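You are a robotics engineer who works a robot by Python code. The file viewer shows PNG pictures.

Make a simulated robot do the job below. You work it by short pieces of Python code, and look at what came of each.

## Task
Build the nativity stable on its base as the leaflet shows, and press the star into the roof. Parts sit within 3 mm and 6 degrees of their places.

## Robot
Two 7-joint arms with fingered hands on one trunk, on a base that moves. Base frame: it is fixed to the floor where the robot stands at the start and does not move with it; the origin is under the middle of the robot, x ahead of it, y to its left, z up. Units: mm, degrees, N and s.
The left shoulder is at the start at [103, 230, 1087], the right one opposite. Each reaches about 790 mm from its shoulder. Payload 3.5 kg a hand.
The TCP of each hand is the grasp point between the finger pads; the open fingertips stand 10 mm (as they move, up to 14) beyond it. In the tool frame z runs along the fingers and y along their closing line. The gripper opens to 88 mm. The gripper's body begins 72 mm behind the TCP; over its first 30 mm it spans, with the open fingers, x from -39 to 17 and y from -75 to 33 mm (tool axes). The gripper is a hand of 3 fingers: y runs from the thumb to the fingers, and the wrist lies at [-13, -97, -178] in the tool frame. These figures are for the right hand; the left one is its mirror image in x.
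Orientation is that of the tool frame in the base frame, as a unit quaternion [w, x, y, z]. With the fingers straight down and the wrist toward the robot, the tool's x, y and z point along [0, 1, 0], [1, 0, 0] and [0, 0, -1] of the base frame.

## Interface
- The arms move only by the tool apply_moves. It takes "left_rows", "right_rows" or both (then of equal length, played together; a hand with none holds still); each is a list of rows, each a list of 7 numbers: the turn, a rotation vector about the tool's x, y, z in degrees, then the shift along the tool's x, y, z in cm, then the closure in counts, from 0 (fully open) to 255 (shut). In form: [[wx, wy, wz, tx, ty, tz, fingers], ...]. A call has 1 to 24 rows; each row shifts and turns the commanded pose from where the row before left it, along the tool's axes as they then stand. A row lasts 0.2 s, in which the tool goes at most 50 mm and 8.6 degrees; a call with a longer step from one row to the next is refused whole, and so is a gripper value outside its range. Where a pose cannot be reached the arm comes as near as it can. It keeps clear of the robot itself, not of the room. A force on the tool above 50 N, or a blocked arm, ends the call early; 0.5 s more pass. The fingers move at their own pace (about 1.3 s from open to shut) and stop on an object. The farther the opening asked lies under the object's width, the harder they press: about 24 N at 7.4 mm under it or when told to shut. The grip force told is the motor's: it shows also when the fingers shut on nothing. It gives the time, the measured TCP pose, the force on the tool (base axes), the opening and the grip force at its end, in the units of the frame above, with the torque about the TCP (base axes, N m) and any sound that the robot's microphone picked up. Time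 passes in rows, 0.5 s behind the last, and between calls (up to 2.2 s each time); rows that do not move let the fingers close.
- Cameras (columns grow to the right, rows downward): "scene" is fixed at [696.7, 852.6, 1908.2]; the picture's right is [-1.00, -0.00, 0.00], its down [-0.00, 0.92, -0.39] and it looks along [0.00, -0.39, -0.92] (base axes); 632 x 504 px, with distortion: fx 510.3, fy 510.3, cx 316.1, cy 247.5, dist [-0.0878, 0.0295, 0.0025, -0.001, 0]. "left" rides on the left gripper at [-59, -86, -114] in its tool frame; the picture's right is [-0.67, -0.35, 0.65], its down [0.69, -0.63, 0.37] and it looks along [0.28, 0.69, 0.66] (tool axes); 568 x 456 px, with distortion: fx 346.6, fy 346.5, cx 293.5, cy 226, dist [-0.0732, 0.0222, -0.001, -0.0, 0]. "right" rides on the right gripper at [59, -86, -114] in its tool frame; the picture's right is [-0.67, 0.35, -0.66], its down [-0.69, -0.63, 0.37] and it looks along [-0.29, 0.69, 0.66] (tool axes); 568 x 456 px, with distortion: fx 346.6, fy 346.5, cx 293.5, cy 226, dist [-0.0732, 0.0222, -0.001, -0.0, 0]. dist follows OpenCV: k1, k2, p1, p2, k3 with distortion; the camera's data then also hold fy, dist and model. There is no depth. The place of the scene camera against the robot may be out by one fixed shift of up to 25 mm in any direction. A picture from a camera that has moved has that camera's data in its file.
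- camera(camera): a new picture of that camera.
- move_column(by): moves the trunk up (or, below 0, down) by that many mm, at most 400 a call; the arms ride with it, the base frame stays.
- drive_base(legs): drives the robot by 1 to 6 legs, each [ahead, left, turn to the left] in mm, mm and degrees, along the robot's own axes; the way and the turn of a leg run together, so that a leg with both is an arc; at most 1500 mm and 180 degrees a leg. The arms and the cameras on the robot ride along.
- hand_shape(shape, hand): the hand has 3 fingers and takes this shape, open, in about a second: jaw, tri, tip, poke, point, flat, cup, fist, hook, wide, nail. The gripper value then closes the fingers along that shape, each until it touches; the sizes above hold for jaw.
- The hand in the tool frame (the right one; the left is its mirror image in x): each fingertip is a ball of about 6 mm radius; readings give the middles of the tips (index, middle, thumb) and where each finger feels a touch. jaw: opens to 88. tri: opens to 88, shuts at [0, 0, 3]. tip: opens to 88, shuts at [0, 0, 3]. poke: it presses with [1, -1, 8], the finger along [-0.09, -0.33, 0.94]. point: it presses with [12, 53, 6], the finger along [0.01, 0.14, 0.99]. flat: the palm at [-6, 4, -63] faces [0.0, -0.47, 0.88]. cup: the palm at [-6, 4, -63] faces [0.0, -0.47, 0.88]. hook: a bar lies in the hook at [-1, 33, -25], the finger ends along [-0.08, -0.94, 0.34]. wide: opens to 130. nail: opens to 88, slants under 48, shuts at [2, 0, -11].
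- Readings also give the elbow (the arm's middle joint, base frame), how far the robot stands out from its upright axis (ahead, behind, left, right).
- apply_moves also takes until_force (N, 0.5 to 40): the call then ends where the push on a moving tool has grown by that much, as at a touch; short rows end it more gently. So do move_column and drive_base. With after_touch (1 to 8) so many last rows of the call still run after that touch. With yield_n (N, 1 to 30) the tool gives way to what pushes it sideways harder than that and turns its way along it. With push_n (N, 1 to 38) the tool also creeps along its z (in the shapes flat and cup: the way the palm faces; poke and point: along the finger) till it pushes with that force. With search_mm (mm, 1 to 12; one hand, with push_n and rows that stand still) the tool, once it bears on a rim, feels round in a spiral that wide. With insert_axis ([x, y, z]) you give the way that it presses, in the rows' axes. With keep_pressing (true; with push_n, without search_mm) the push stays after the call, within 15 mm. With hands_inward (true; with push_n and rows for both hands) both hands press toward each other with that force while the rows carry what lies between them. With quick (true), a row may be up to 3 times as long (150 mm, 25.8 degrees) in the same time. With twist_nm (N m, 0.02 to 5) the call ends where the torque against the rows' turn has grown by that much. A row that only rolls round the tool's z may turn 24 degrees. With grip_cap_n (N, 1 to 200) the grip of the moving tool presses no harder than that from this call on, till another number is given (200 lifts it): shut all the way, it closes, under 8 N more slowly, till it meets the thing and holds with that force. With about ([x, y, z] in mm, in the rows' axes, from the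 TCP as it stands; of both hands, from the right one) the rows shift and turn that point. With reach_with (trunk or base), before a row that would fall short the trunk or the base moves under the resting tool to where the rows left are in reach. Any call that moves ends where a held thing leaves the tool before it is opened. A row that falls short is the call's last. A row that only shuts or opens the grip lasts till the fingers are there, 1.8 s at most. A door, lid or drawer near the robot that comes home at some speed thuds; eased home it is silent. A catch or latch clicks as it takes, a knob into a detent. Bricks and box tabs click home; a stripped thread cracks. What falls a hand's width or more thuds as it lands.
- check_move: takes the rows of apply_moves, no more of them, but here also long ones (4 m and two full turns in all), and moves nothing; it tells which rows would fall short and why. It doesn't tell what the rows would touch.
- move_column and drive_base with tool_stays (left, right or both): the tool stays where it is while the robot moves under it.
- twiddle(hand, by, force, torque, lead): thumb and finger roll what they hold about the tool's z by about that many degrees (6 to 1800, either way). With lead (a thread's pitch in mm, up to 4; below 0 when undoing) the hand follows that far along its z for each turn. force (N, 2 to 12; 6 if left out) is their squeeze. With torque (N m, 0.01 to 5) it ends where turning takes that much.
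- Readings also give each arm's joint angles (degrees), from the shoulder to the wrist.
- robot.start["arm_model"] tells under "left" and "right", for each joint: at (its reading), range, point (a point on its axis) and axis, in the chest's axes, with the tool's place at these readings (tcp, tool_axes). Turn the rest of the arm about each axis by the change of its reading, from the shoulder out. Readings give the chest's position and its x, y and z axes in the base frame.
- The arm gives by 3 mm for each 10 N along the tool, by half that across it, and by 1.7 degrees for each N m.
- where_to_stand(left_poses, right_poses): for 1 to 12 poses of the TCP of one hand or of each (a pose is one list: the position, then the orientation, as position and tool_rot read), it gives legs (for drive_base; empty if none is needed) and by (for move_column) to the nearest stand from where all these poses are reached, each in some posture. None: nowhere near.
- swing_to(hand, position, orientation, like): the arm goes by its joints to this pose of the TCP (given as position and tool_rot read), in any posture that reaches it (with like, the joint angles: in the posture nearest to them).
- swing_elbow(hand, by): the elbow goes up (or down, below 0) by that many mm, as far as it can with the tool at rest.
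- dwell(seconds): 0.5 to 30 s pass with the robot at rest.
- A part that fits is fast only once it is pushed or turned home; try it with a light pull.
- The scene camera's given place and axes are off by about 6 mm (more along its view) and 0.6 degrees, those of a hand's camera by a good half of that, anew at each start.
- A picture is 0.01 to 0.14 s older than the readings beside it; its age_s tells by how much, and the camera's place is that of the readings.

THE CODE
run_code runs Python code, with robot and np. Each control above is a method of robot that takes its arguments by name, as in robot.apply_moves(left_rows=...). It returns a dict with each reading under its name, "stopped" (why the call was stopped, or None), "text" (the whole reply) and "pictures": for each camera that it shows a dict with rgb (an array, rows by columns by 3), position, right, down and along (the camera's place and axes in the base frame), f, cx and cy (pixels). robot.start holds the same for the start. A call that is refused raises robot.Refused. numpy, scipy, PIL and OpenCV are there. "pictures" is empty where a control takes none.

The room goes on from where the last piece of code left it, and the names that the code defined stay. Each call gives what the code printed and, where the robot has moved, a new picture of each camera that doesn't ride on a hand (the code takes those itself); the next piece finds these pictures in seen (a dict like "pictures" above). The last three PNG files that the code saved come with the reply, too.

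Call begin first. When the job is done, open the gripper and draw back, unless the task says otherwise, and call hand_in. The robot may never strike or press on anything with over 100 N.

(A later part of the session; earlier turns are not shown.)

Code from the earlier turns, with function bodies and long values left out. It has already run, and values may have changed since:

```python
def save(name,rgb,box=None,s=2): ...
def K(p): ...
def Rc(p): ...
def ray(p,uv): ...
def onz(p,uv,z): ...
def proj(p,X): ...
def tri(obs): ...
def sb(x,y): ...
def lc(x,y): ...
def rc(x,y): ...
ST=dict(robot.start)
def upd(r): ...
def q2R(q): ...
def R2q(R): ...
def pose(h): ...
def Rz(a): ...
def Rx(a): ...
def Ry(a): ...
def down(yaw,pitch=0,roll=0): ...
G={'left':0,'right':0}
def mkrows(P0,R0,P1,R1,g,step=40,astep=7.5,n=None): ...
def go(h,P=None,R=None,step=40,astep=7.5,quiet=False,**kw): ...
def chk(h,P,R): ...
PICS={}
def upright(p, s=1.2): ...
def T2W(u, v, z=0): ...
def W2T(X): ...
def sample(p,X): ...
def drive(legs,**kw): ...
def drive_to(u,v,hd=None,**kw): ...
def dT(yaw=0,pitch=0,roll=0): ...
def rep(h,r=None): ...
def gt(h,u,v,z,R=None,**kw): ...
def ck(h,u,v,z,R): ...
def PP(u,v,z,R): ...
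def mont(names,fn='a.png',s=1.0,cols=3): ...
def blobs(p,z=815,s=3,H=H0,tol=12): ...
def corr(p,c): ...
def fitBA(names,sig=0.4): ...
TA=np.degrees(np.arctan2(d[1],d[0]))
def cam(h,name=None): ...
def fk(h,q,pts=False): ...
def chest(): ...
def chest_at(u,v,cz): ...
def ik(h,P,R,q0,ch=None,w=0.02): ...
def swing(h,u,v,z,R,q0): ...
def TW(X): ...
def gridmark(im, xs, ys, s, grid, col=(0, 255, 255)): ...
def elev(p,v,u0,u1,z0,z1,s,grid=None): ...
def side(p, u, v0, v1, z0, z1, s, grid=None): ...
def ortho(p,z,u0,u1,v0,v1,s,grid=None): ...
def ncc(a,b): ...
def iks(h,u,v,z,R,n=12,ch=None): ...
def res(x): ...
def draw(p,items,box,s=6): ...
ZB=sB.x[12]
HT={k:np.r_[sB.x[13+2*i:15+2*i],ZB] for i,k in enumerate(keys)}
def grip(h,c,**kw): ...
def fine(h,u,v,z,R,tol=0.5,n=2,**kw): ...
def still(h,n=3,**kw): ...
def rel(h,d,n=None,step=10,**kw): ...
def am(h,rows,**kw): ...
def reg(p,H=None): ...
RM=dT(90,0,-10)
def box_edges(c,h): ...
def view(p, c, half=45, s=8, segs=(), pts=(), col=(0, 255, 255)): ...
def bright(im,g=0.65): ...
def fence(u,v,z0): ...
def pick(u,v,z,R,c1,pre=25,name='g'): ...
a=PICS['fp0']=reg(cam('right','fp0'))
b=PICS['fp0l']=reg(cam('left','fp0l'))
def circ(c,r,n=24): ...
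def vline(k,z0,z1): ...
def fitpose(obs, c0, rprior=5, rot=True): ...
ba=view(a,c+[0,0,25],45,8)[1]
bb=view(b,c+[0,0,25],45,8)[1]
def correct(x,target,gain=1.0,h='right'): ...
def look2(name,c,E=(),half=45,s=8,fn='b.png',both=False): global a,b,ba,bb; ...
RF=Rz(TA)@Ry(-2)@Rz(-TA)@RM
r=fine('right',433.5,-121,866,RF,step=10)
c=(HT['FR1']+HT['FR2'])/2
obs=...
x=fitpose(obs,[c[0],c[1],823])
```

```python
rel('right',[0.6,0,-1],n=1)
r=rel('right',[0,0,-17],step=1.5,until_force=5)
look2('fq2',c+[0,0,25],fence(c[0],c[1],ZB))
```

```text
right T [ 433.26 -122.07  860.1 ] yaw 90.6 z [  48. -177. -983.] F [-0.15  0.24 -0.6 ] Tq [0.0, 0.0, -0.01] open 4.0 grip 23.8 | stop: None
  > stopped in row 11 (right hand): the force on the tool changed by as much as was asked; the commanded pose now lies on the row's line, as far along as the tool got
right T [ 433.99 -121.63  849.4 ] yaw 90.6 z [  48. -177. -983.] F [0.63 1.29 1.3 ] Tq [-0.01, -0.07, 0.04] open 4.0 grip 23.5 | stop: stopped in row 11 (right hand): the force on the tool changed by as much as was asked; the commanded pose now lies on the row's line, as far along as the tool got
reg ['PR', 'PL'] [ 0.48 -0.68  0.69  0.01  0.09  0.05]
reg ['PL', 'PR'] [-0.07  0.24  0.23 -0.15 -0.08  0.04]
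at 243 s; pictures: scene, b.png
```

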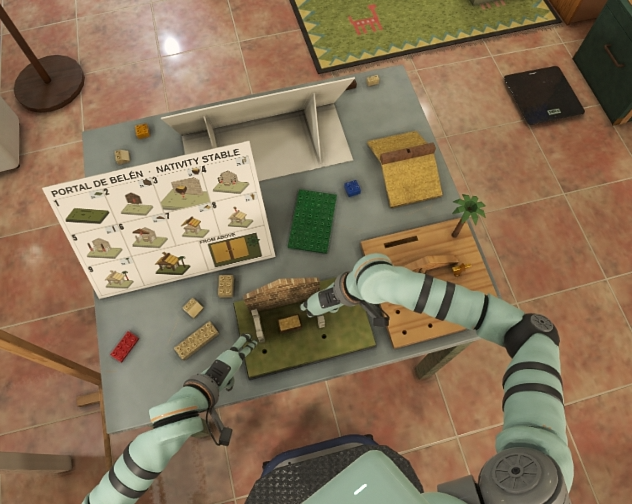

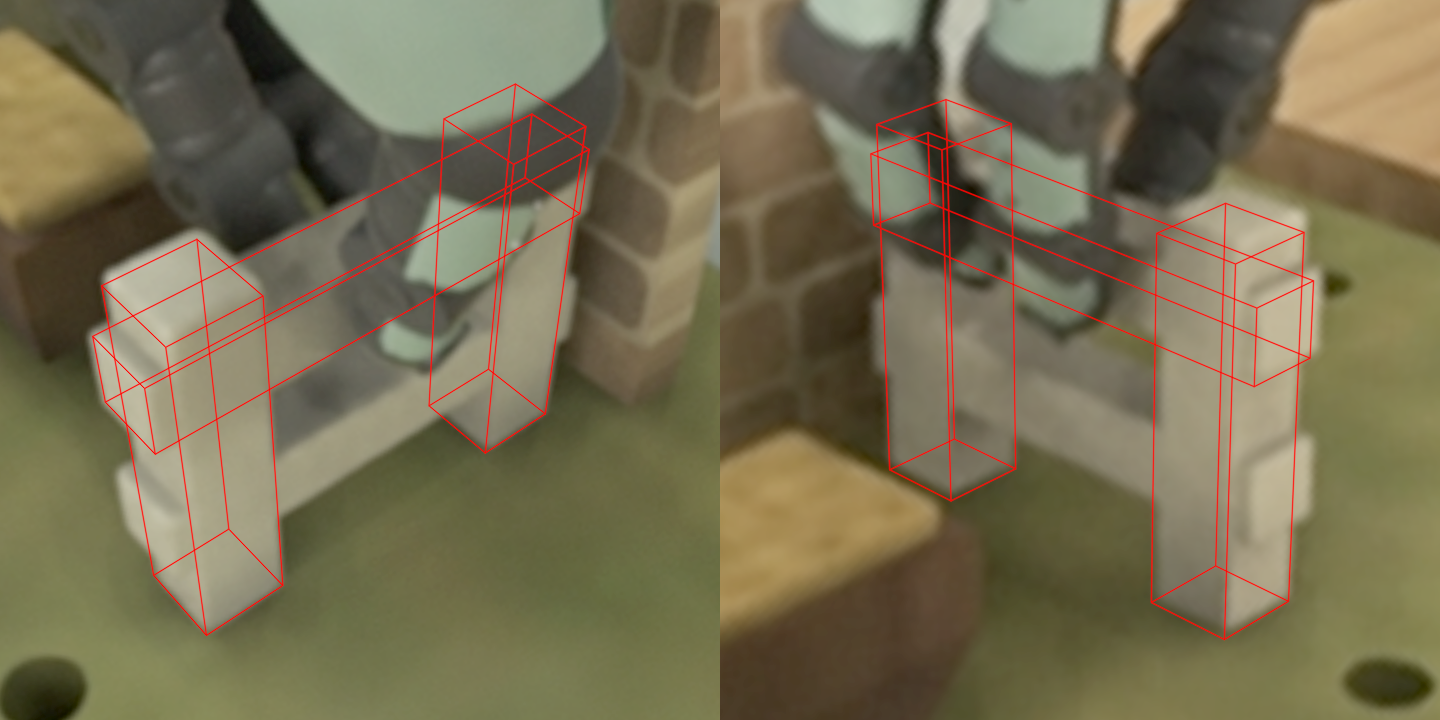

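```python
rel('right',[0,0,-2.5],n=2); rel('right',[0,0,2.5],n=1)
grip('right',175)
rel('right',[0,5,60],step=10)
grip('right',155)
gt('right',350,-100,940,dT(90))
gt('left',690,-60,900,dT(-50,18))
fine('right',260,-138,925,dT(90));cam('right','p0')
def cyl(p,c,r,z0,z1):
    d=W2T(p['position'])[:2]-np.array(c[:2]);D=np.linalg.norm(d);d/=D;n=np.array([-d[1],d[0]]);s=r/D;E=[]
    for sg in(-1,1):
        q=np.array(c[:2])+r*(sg*n*np.sqrt(1-s*s)+d*s);E.append((np.r_[q,z0],np.r_[q,z1]))
    return E+circ([c[0],c[1],z0],r)+circ([c[0],c[1],z1],r)
def post(p,c,z0): return cyl(p,c,7.7,z0,z0+81)+cyl(p,c,5,z0+81,z0+92)
ims=[]
for n,u in[('b3',200),('f1',200),('p0',200),('b3',260),('f0',260),('p0',260)]:
    ims.append(view(PICS[n],[u,-140,845],50,5.5,post(PICS[n],[u,-140],799),col=(0,255,255))[0])
mont(ims,cols=3)
```

```text
right T [ 434.01 -121.54  849.  ] yaw 90.6 z [  48. -177. -983.] F [1.16 0.95 4.5 ] Tq [-0.02, 0.02, 0.02] open 4.0 grip 24.3 | stop: None
right T [ 433.67 -121.66  849.5 ] yaw 90.6 z [  48. -177. -983.] F [0.17 0.27 1.  ] Tq [0.06, -0.03, -0.04] open 4.0 grip 23.7 | stop: None
right T [ 434.01 -121.54  849.1 ] yaw 90.6 z [  48. -177. -983.] F [0.68 0.66 0.1 ] Tq [-0.02, -0.01, 0.01] open 27.2 grip 0.0 | stop: None
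right T [ 432.25 -115.75  910.4 ] yaw 90.6 z [  48. -177. -983.] F [ 0.46  0.2  -0.1 ] Tq [0.0, -0.01, 0.01] open 27.3 grip 0.1 | stop: None
right T [ 432.3  -115.96  910.1 ] yaw 90.6 z [  48. -177. -983.] F [0.  0.  0.1] Tq [0.02, -0.05, 0.0] open 32.9 grip 0.0 | stop: None
right T [ 350.87 -101.17  939.1 ] yaw 89.9 z [    7.    -5. -1000.] F [ 0.24 -0.68  0.4 ] Tq [-0.02, 0.03, 0.0] open 33.0 grip 0.1 | stop: None
left T [690.35 -59.41 898.8 ] yaw -49.8 z [-239. -201. -950.] F [ 0.34 -0.7   0.6 ] Tq [0.05, -0.04, 0.05] open 87.8 grip 0.2 | stop: None
right T [ 261.42 -138.77  924.2 ] yaw 89.9 z [    2.    -9. -1000.] F [ 0.27 -0.58 -0.5 ] Tq [0.0, 0.0, -0.01] open 33.0 grip 0.0 | stop: None
at 253 s; pictures: scene, a.png
```

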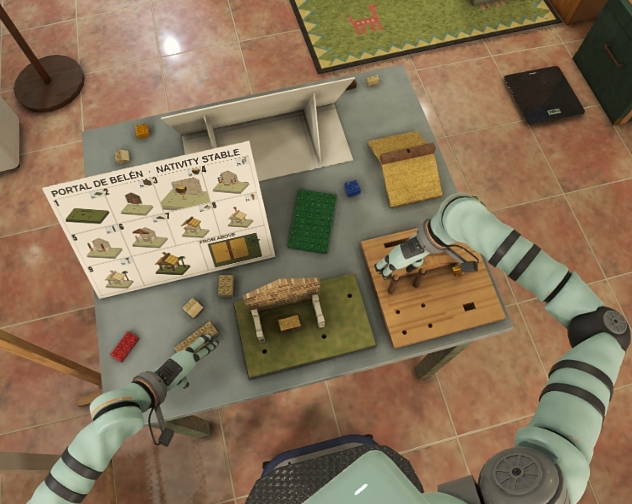

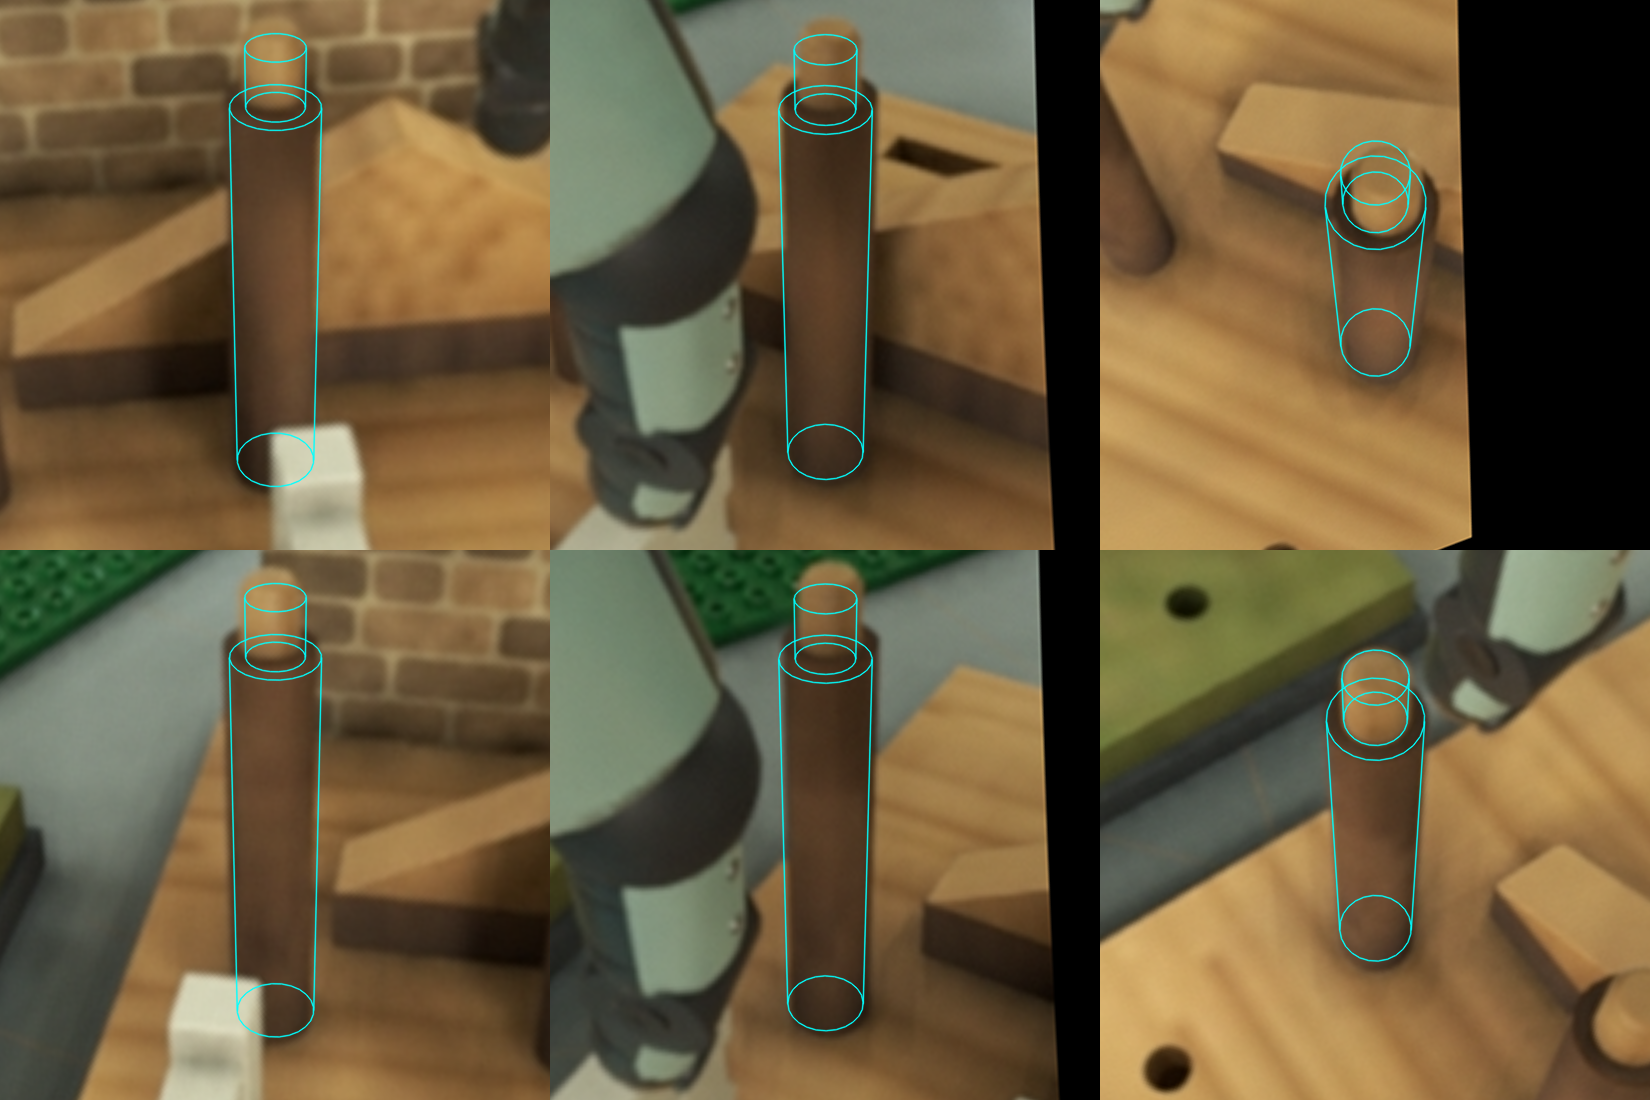

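```python
def post(p,c,z0): return cyl(p,c,8,z0,z0+83)+cyl(p,c,5,z0+83,z0+95)
RP=dT(90)
Pg,Rg=pick(260.3,-138.5,868,RP,190,pre=40,name='pg')
rel('right',[0,0,16],step=3,until_force=10)
r=rel('right',[0,0,30],step=10); cam('right','pg2'); print(r['right_touch'])
mont(['pg0','pg1','pg2'],cols=3,s=1)
```

```text
right T [ 260.64 -138.58  908.2 ] yaw 89.9 z [   -6.    -2. -1000.] F [ 0.29  0.34 -0.9 ] Tq [-0.03, -0.01, 0.0] open 33.0 grip 0.0 | stop: None
right T [ 261.32 -139.99  868.7 ] yaw 90.5 z [    3.    -0. -1000.] F [0.75 0.12 0.3 ] Tq [-0.02, -0.02, -0.04] open 33.0 grip 0.1 | stop: None
right T [ 261.25 -139.87  868.7 ] yaw 90.5 z [    3.    -0. -1000.] F [-0.15  0.24 -0.5 ] Tq [0.01, 0.01, -0.02] open 23.1 grip 0.0 | stop: None
right T [ 261.22 -139.96  868.7 ] yaw 90.5 z [    3.    -0. -1000.] F [ 0.46 -0.22  0.6 ] Tq [0.02, -0.01, 0.01] open 10.9 grip 15.0 | stop: None
right T [ 261.34 -139.89  868.7 ] yaw 90.5 z [    3.    -0. -1000.] F [ 0.41  0.   -0.4 ] Tq [0.0, 0.0, 0.01] open 6.2 grip 10.4 | stop: None
[[4.5, 7.6, 3.0], None, [1.0, -5.6, 1.5]] [0.09, 0.02, -0.24]
right T [ 259.89 -140.35  886.2 ] yaw 90.5 z [    3.    -0. -1000.] F [-0.29  0.07 -0.6 ] Tq [0.01, 0.03, 0.02] open 5.1 grip 10.8 | stop: None
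right T [ 260.11 -141.13  914.5 ] yaw 90.5 z [    2.    -3. -1000.] F [-0.36  0.19 -0.4 ] Tq [-0.01, 0.0, 0.02] open 5.3 grip 10.4 | stop: None
[[5.0, 7.4, 3.0], None, [1.4, -6.5, 1.6]]
at 264 s; pictures: scene, a.png
```

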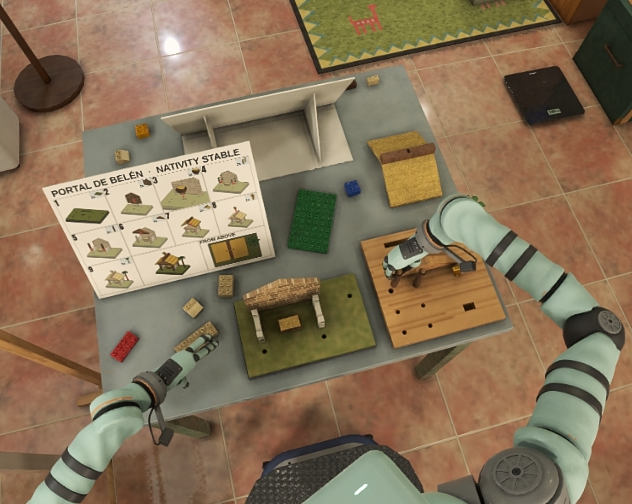

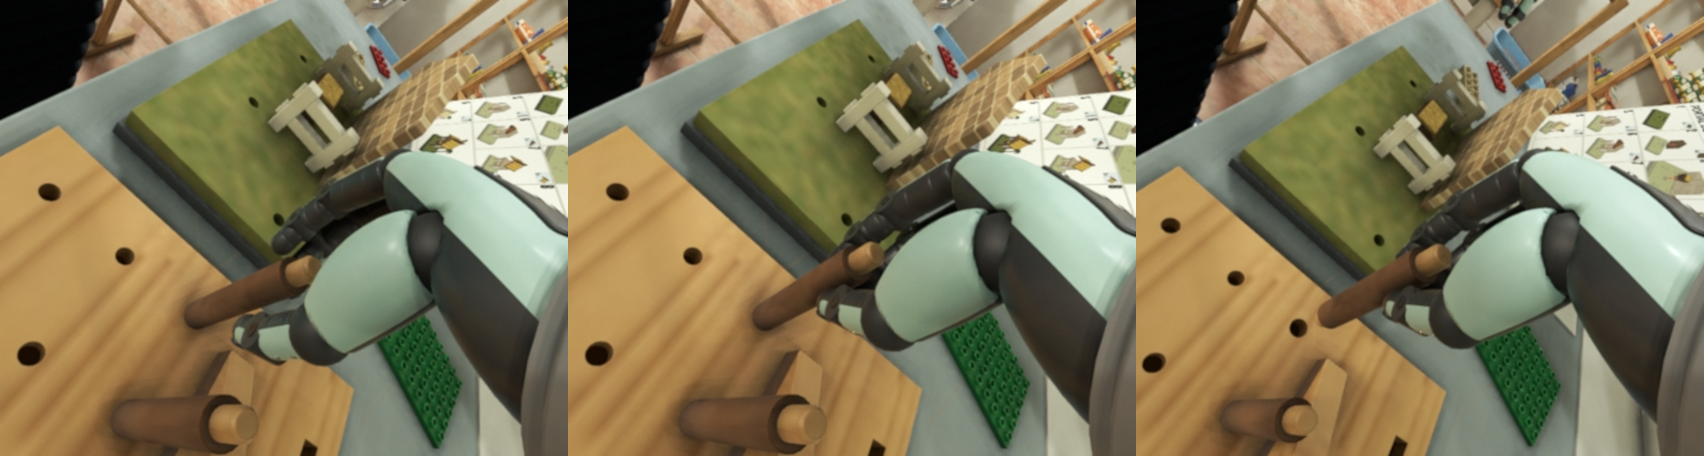

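```python
print(ST['right_fingertips'])
cam('left','pg2l')
ims=[]
for n,z in[('pg0',799),('pg1',799),('pg2',845)]:
    ims.append(bright(view(PICS[n],[260.3,-140.3,z+45],50,5.5,post(PICS[n],[260.3,-140.3],z),col=(0,255,255))[0]))
mont(ims,cols=3)
mont(['pg2l'],'b.png',cols=1,s=2)
```

```text
[[5.0, 10.6, 2.9], [-9.2, -2.5, 0.9], [0.7, -10.9, 1.1]]
at 264 s; pictures: a.png, b.png
```

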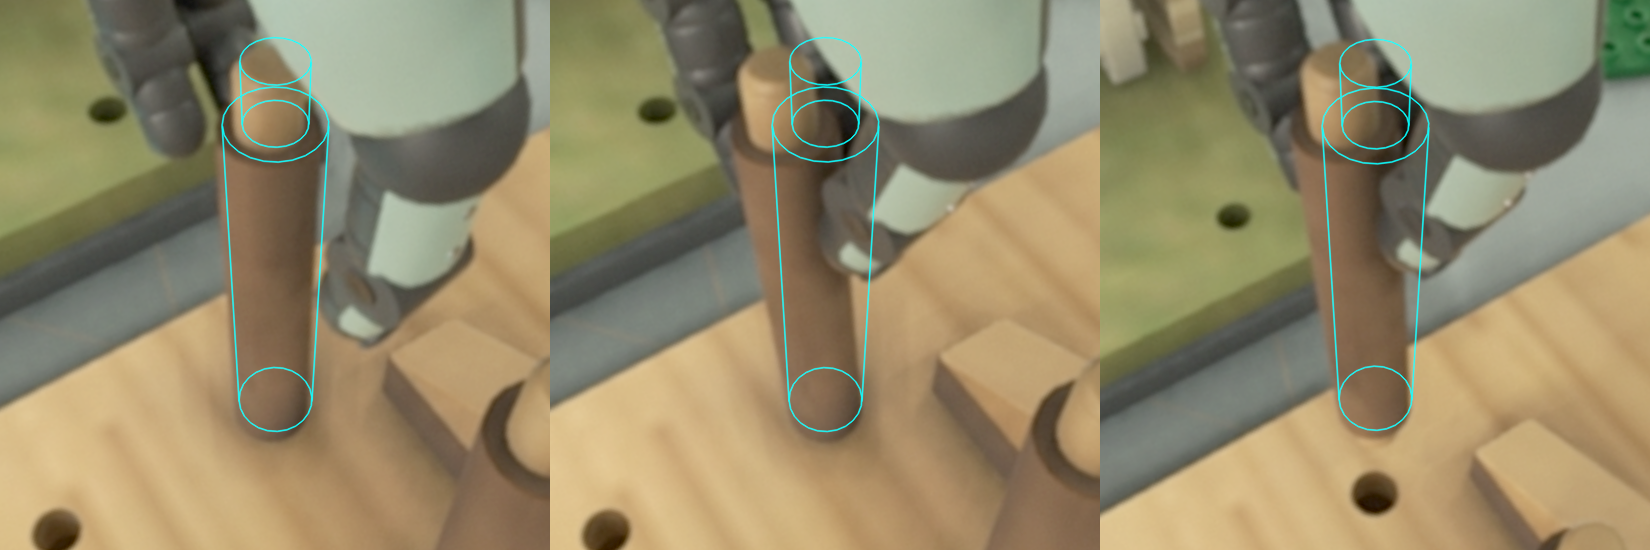

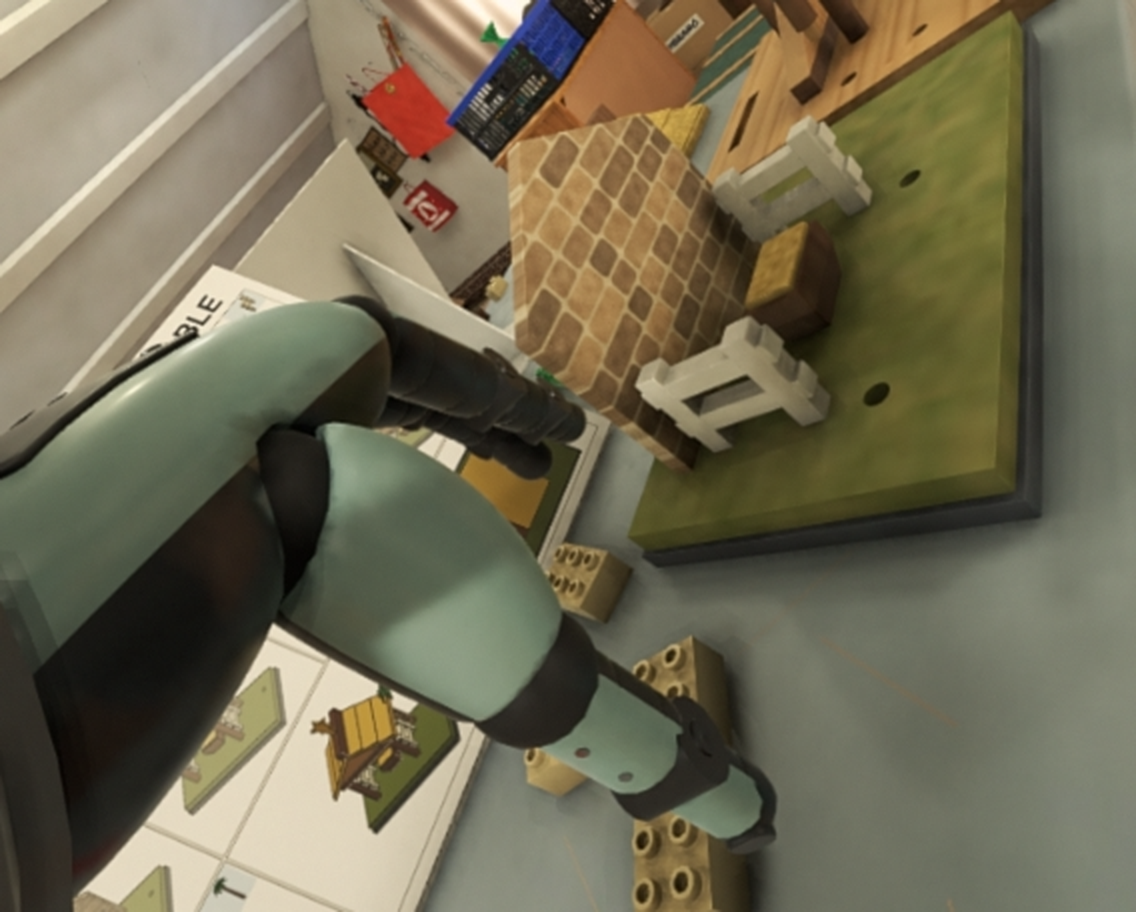

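```python
gt('left',705,-90,875,dT(-55,20))
gt('right',262,-130,950,RP,step=10)
gt('right',330,-60,950,RP,step=15)
gt('right',564,-60,945,RP,step=15)
r=fine('right',565,-72.5,896,RP,step=8); print(r['right_touch'])
c=HT['PL']
a=PICS['pp0']=reg(cam('right','pp0'));b=PICS['pp0l']=reg(cam('left','pp0l'))
def lookpost(c,z0,a,b,both=True):
    global ba,bb
    C=c+[0,0,55];ba=view(a,C,60,6.5)[1];bb=view(b,C,60,6.5)[1]
    mont([bright(view(q,C,60,6.5,(post(q,c,z0)+circ(c,5.2)+[(c,c+[0,0,z0-ZB])]) if e else (),col=(0,255,255))[0]) for e in((1,0) if both else (1,)) for q in(a,b)],'b.png',cols=2)
lookpost(c,826,a,b)
```

```text
left T [702.33 -90.5  874.4 ] yaw -55.0 z [-280. -195. -940.] F [ 0.94  0.49 -0.3 ] Tq [0.04, 0.03, 0.0] open 87.8 grip 0.1 | stop: None
right T [ 263.04 -128.05  950.8 ] yaw 89.9 z [    1.    -2. -1000.] F [ 0.99  0.27 -0.3 ] Tq [0.0, -0.03, 0.02] open 4.0 grip 10.6 | stop: None
right T [330.24 -61.75 951.7 ] yaw 89.7 z [   -2.    -1. -1000.] F [ 0.24 -0.27 -0.5 ] Tq [-0.01, -0.03, -0.01] open 4.0 grip 10.4 | stop: None
right T [563.72 -59.9  942.5 ] yaw 89.9 z [   -3.     0. -1000.] F [ 0.2  -0.87  0.1 ] Tq [0.02, 0.01, 0.0] open 4.9 grip 10.4 | stop: None
right T [565.06 -72.38 897.1 ] yaw 89.9 z [   -5.     3. -1000.] F [ 0.29 -0.07 -0.3 ] Tq [0.02, 0.0, -0.02] open 4.9 grip 10.7 | stop: None
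[[6.0, 8.3, 2.8], None, [1.7, -7.1, 1.8]]
reg ['PL', 'PR'] [-0.07  0.11  0.06 -0.06 -0.07 -0.03]
at 275 s; pictures: scene, b.png
```

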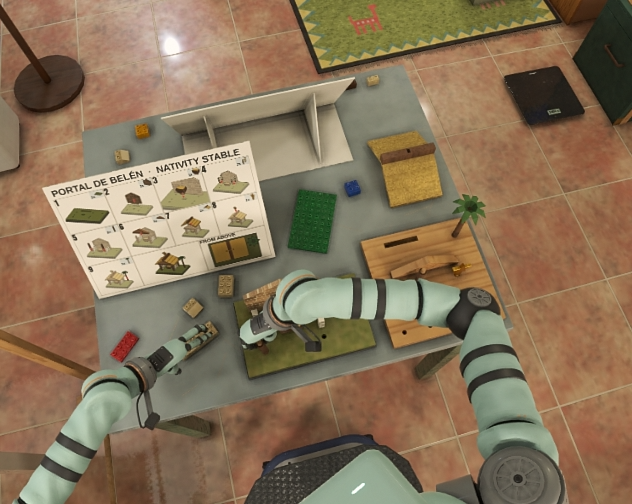

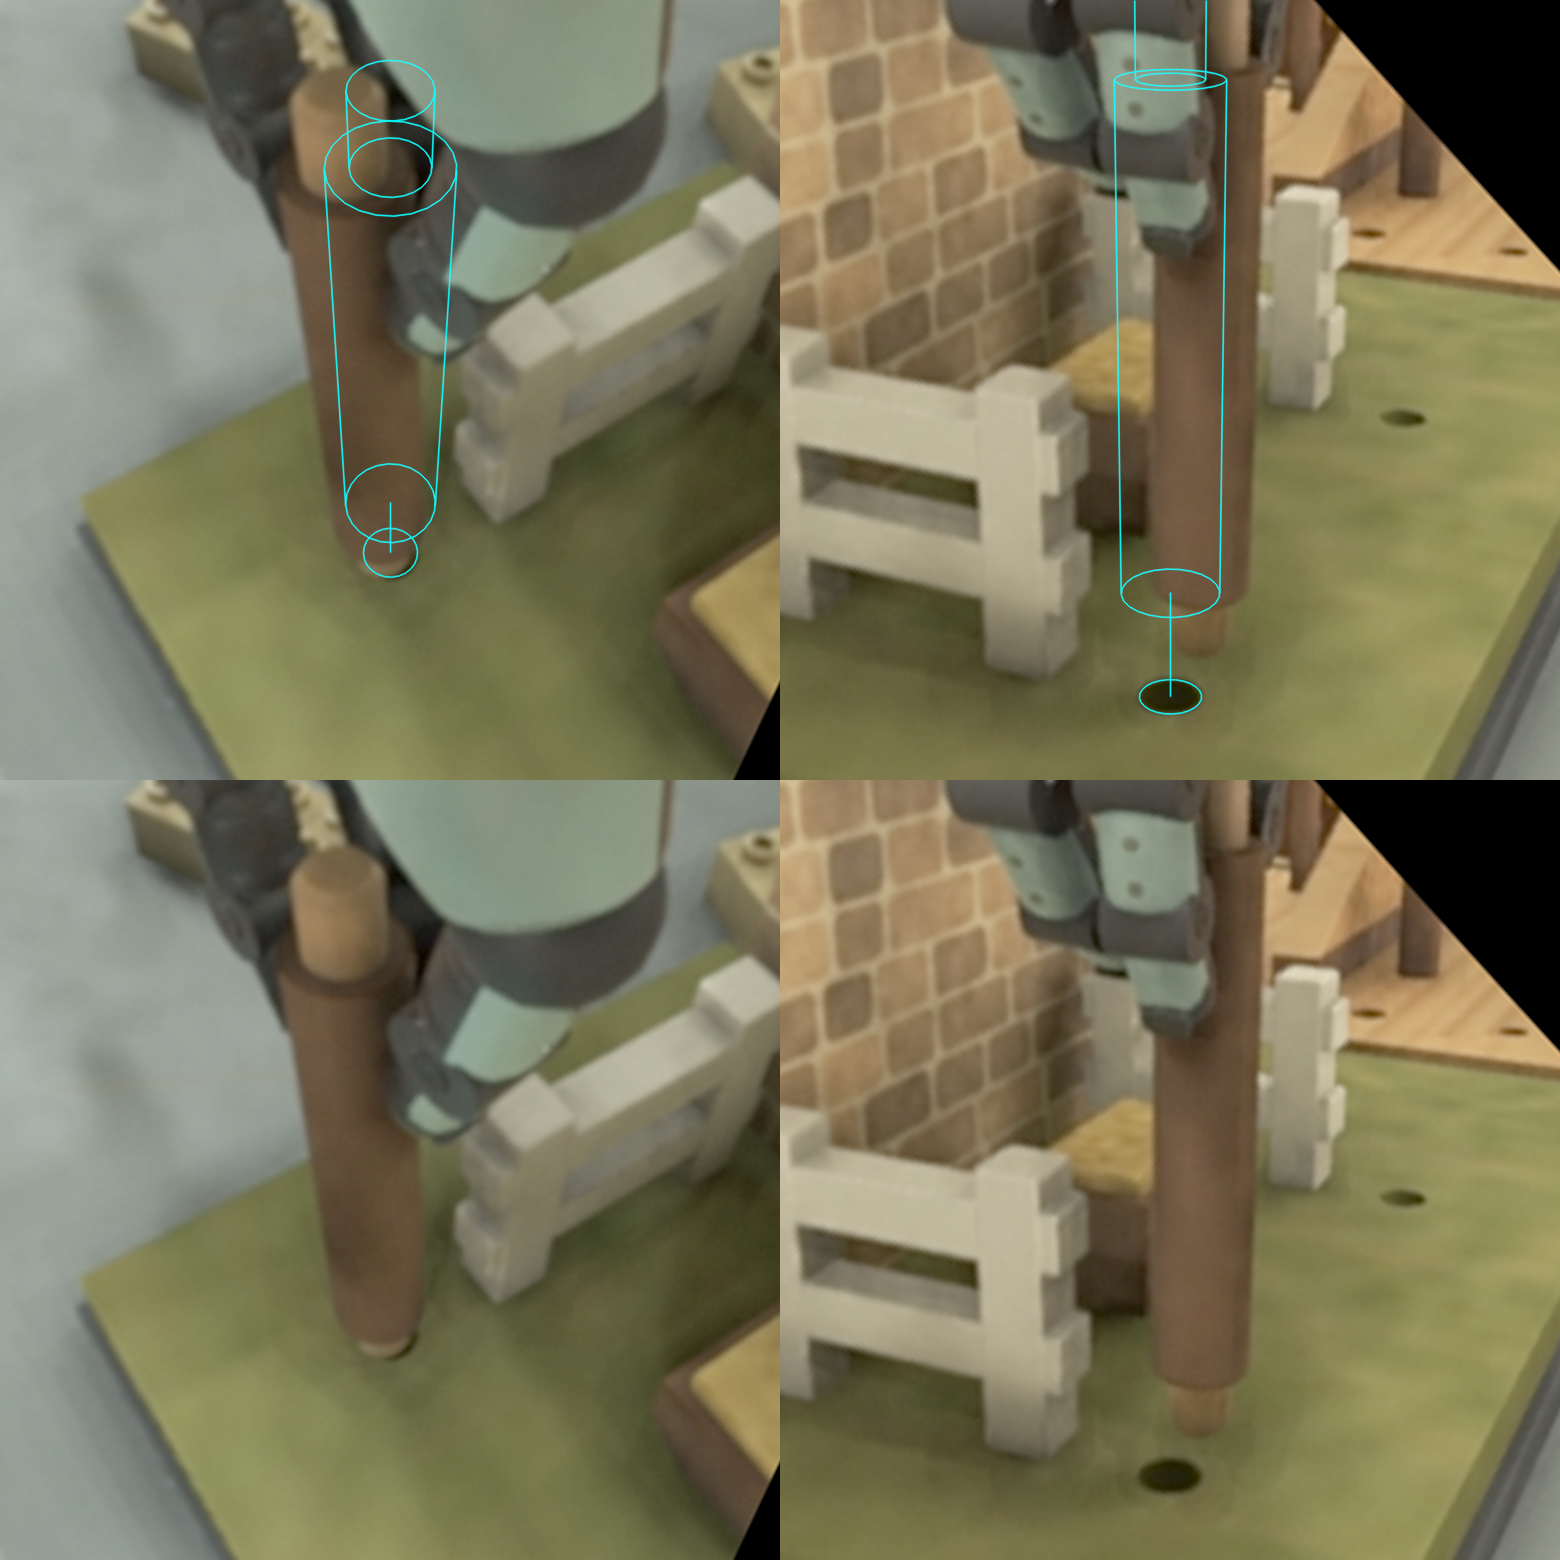

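```python
obs=[(a,ba(378,523),(0,0,0)),(a,ba(347,170),(0,0,83)),(a,ba(339,89),(0,0,95)),(b,bb(420.5,586),(0,0,0)),(b,bb(428,72),(0,0,83))]
x=fitpose(obs,[c[0],c[1],826],rprior=20);print(c)
x[5]=0
correct(x,[c[0],c[1],821],gain=1)
a=PICS['pp1']=reg(cam('right','pp1'));b=PICS['pp1l']=reg(cam('left','pp1l'))
lookpost(c,821,a,b)
```

```text
pos [562.6  -68.12 827.64] rot [-0.84  2.52 -0.  ] rms px 0.61
[565.39 -72.58 806.29]
to [564.8  -77.85 890.43]
right T [563.6  -79.95 890.3 ] yaw 89.9 z [  43.   16. -999.] F [0.22 0.87 0.1 ] Tq [0.01, 0.01, -0.01] open 3.9 grip 10.7 | stop: None
reg ['PR'] [-0.12  0.07  0.09 -0.06 -0.08 -0.01]
at 277 s; pictures: scene, b.png
```

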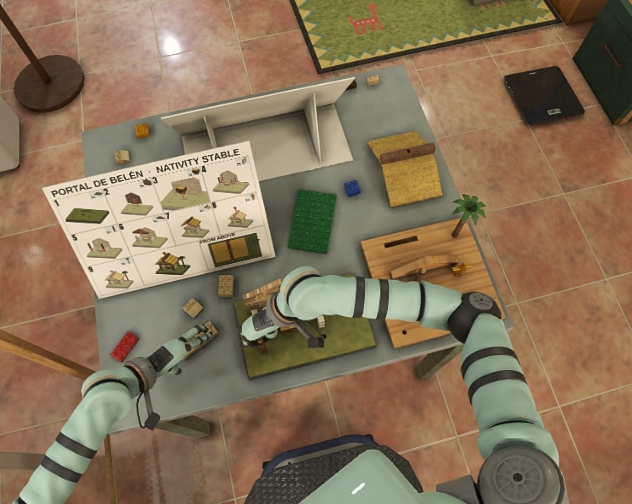

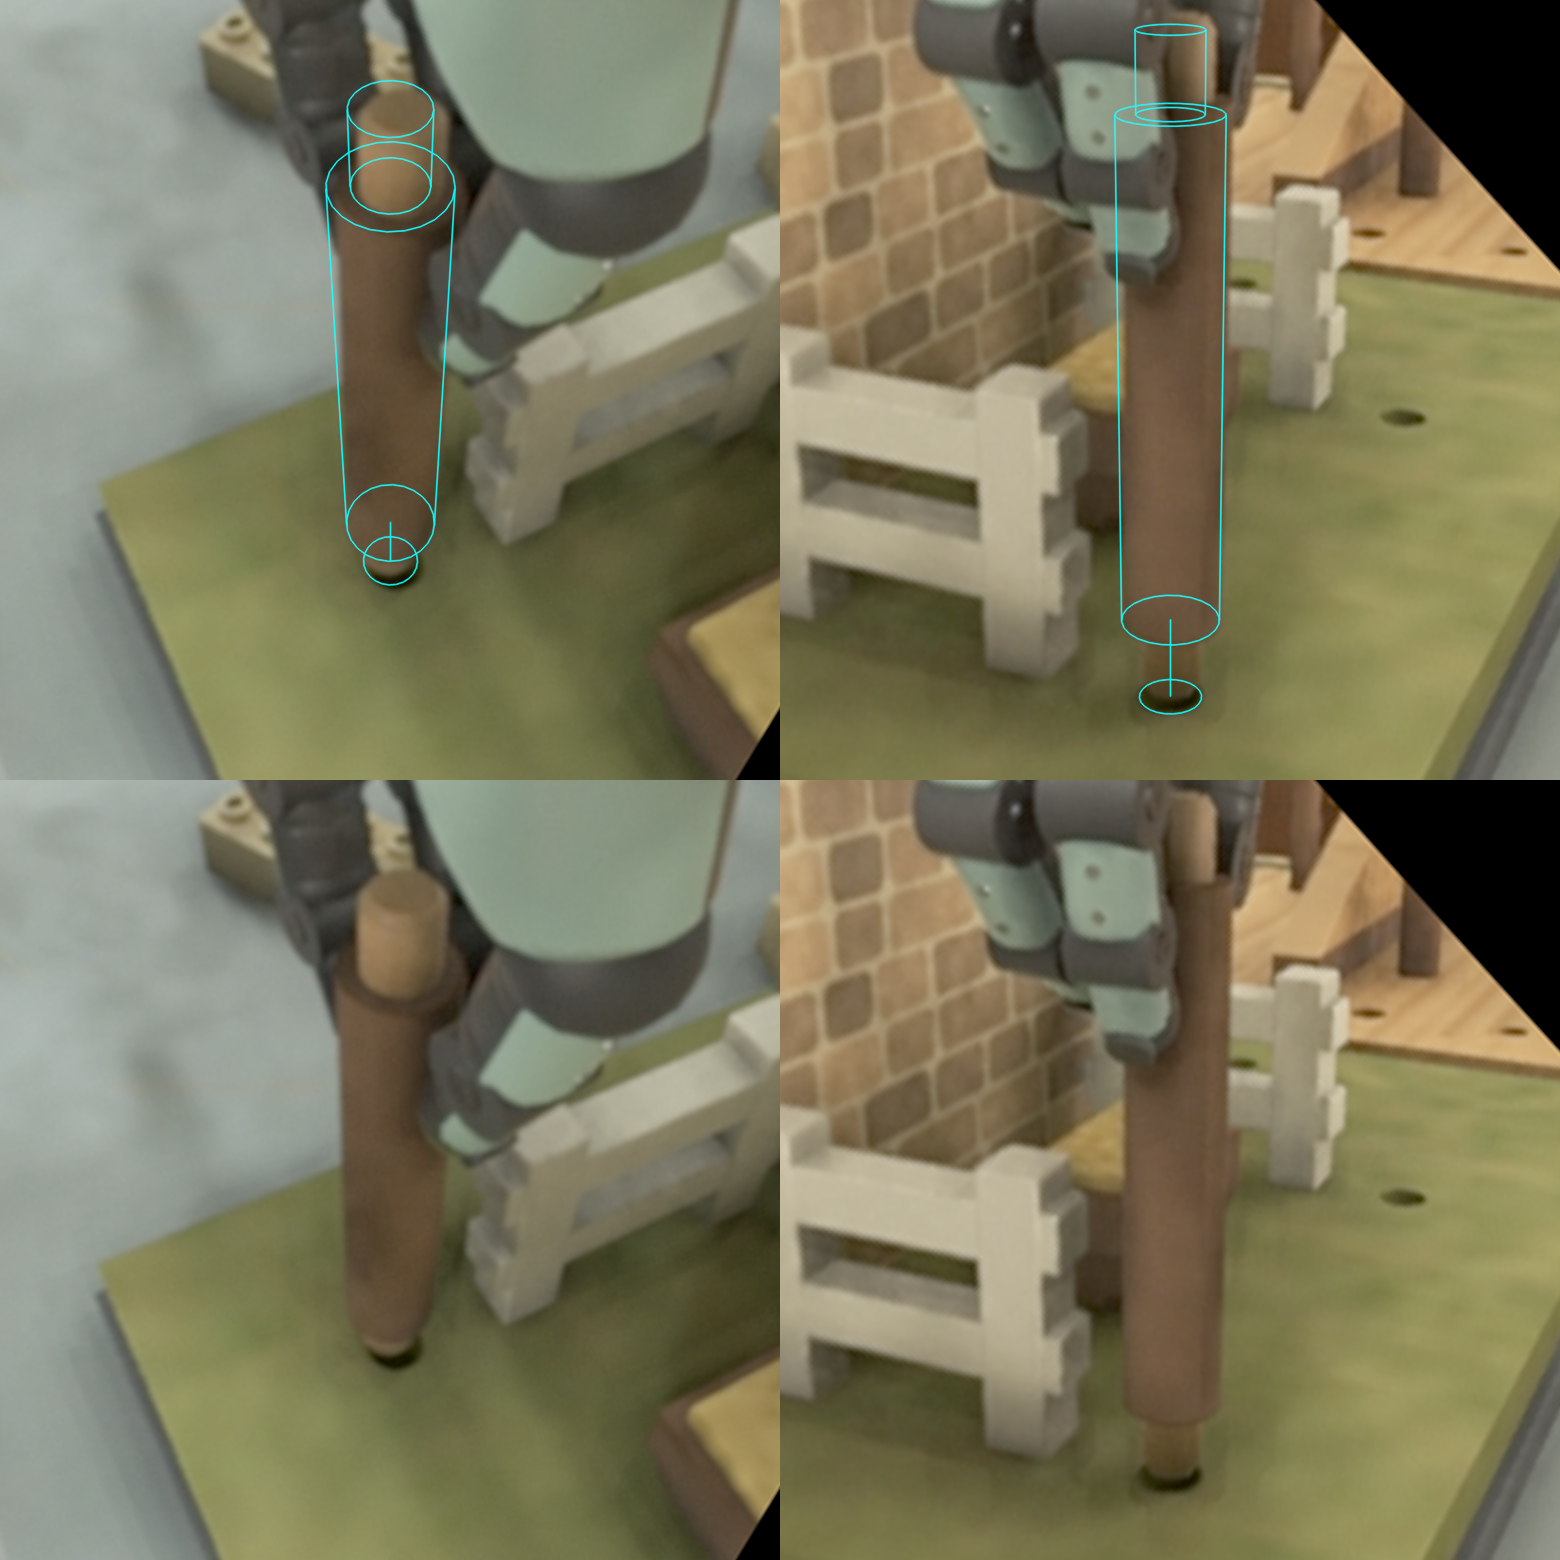

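```python
rel('right',[-0.4,-0.5,-1.5],n=1)
r=rel('right',[0,0,-17],step=1.2,until_force=3); print(r['right_touch'])
a=PICS['pp2']=reg(cam('right','pp2'));b=PICS['pp2l']=reg(cam('left','pp2l'))
lookpost(c,807,a,b,False)
```

```text
right T [565.17 -78.59 889.3 ] yaw 90.0 z [  42.   15. -999.] F [-0.12 -0.07  0.6 ] Tq [-0.04, -0.02, -0.01] open 4.2 grip 10.7 | stop: None
  > stopped in row 15 (right hand): the force on the tool changed by as much as was asked; the commanded pose now lies on the row's line, as far along as the tool got
right T [565.2  -79.32 876.2 ] yaw 89.9 z [  43.   16. -999.] F [-0.17 -0.68  2.2 ] Tq [-0.01, 0.02, 0.02] open 1.1 grip 17.7 | stop: stopped in row 15 (right hand): the force on the tool changed by as much as was asked; the commanded pose now lies on the row's line, as far along as the tool got
[[7.4, 8.9, 2.6], None, [0.0, -5.7, 2.5]]
reg ['PR'] [-0.11  0.06  0.08 -0.05 -0.07 -0.01]
at 281 s; pictures: scene, b.png
```

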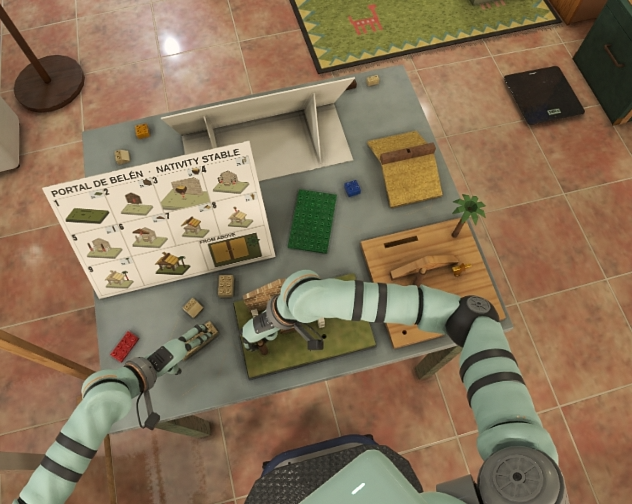

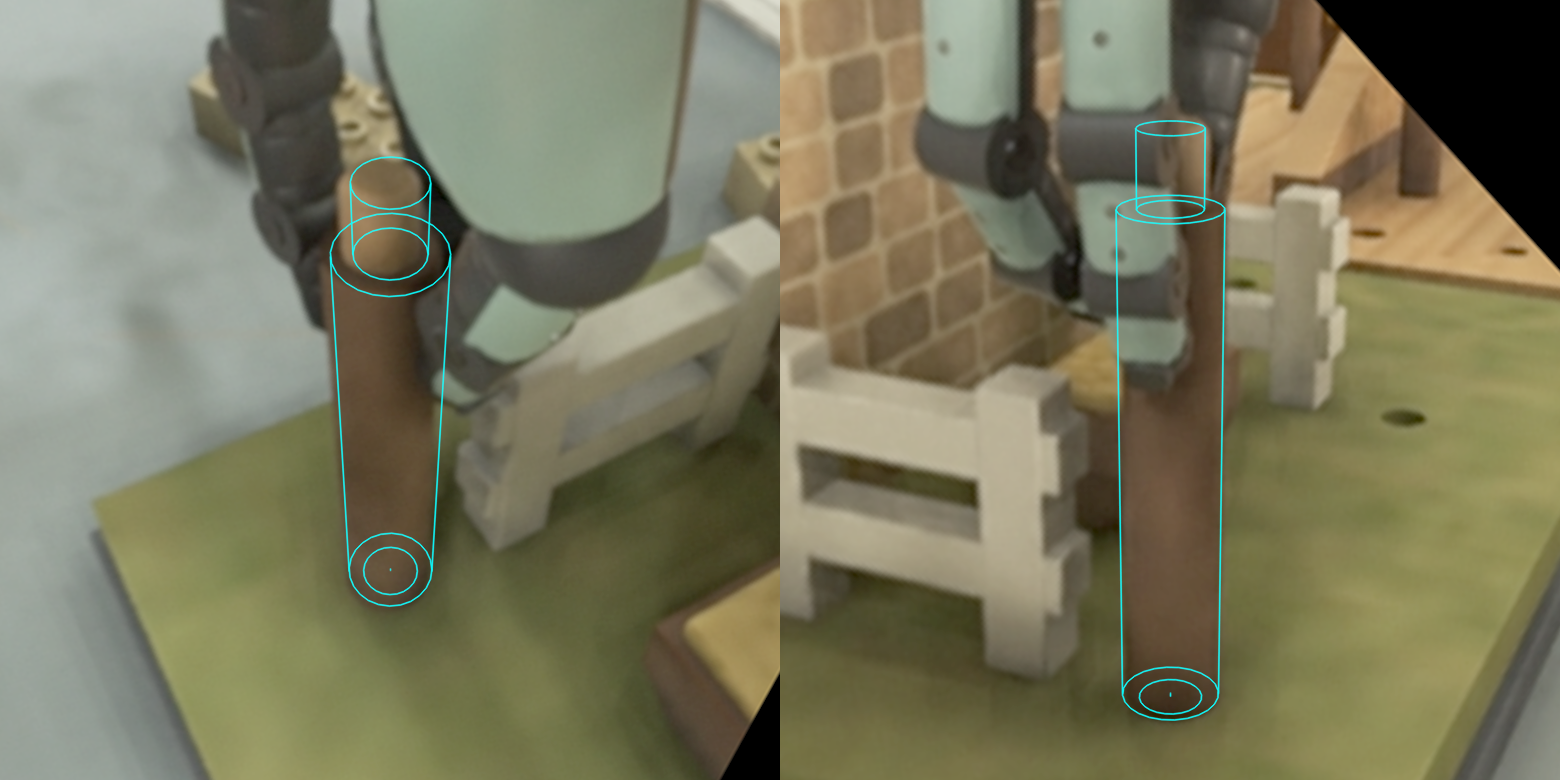

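```python
rel('right',[0,0,-1.2],n=1); rel('right',[0,0,1.2],n=1)
grip('right',150)
rel('right',[0,0,55],step=10)
b=reg(cam('left','pp3l'));a=reg(cam('right','pp3'))
lookpost(c,807,a,b,False)
gt('right',480,-70,960,RP)
r=upd(robot.hand_shape(shape='tip',hand='right'));G['right']=0;print(r['right_fingertips'],r['right_opening'])
grip('right',155);print(ST['right_fingertips'])
cam('right','tipv');mont(['tipv'],cols=1,s=1.5)
```

```text
right T [565.66 -78.71 876.3 ] yaw 89.9 z [  42.   15. -999.] F [ 0.56 -1.89 -0.2 ] Tq [-0.01, -0.02, -0.03] open 1.7 grip 21.0 | stop: None
right T [565.29 -78.93 875.5 ] yaw 89.9 z [  42.   18. -999.] F [ 1.51 -2.23 -0.4 ] Tq [-0.01, -0.01, -0.01] open 0.4 grip 11.4 | stop: None
right T [565.17 -78.59 875.5 ] yaw 89.9 z [  42.   18. -999.] F [ 0.15 -0.24  0.3 ] Tq [-0.04, 0.0, -0.03] open 35.6 grip 0.1 | stop: None
right T [566.09 -77.79 930.2 ] yaw 89.9 z [  42.   15. -999.] F [0.63 0.05 0.8 ] Tq [-0.03, -0.02, -0.01] open 36.0 grip 0.1 | stop: None
reg ['PR'] [-0.12  0.07  0.09 -0.05 -0.08 -0.01]
right T [477.77 -69.63 957.3 ] yaw 89.7 z [   -0.    -3. -1000.] F [-1.12  0.48  0.  ] Tq [0.0, -0.04, 0.02] open 36.0 grip 0.1 | stop: None
[[1.1, 49.3, 1.9], [-6.4, -3.2, -36.4], [-0.4, -50.0, 0.7]] 77.2
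right T [477.67 -69.61 957.3 ] yaw 89.7 z [   -2.    -1. -1000.] F [ 0.46  0.2  -0.5 ] Tq [-0.01, 0.03, -0.01] open 34.7 grip 0.1 | stop: None
[[0.1, 22.0, 2.9], [-7.1, -2.5, -39.9], [0.0, -24.1, 2.1]]
at 288 s; pictures: scene, b.png, a.png
```

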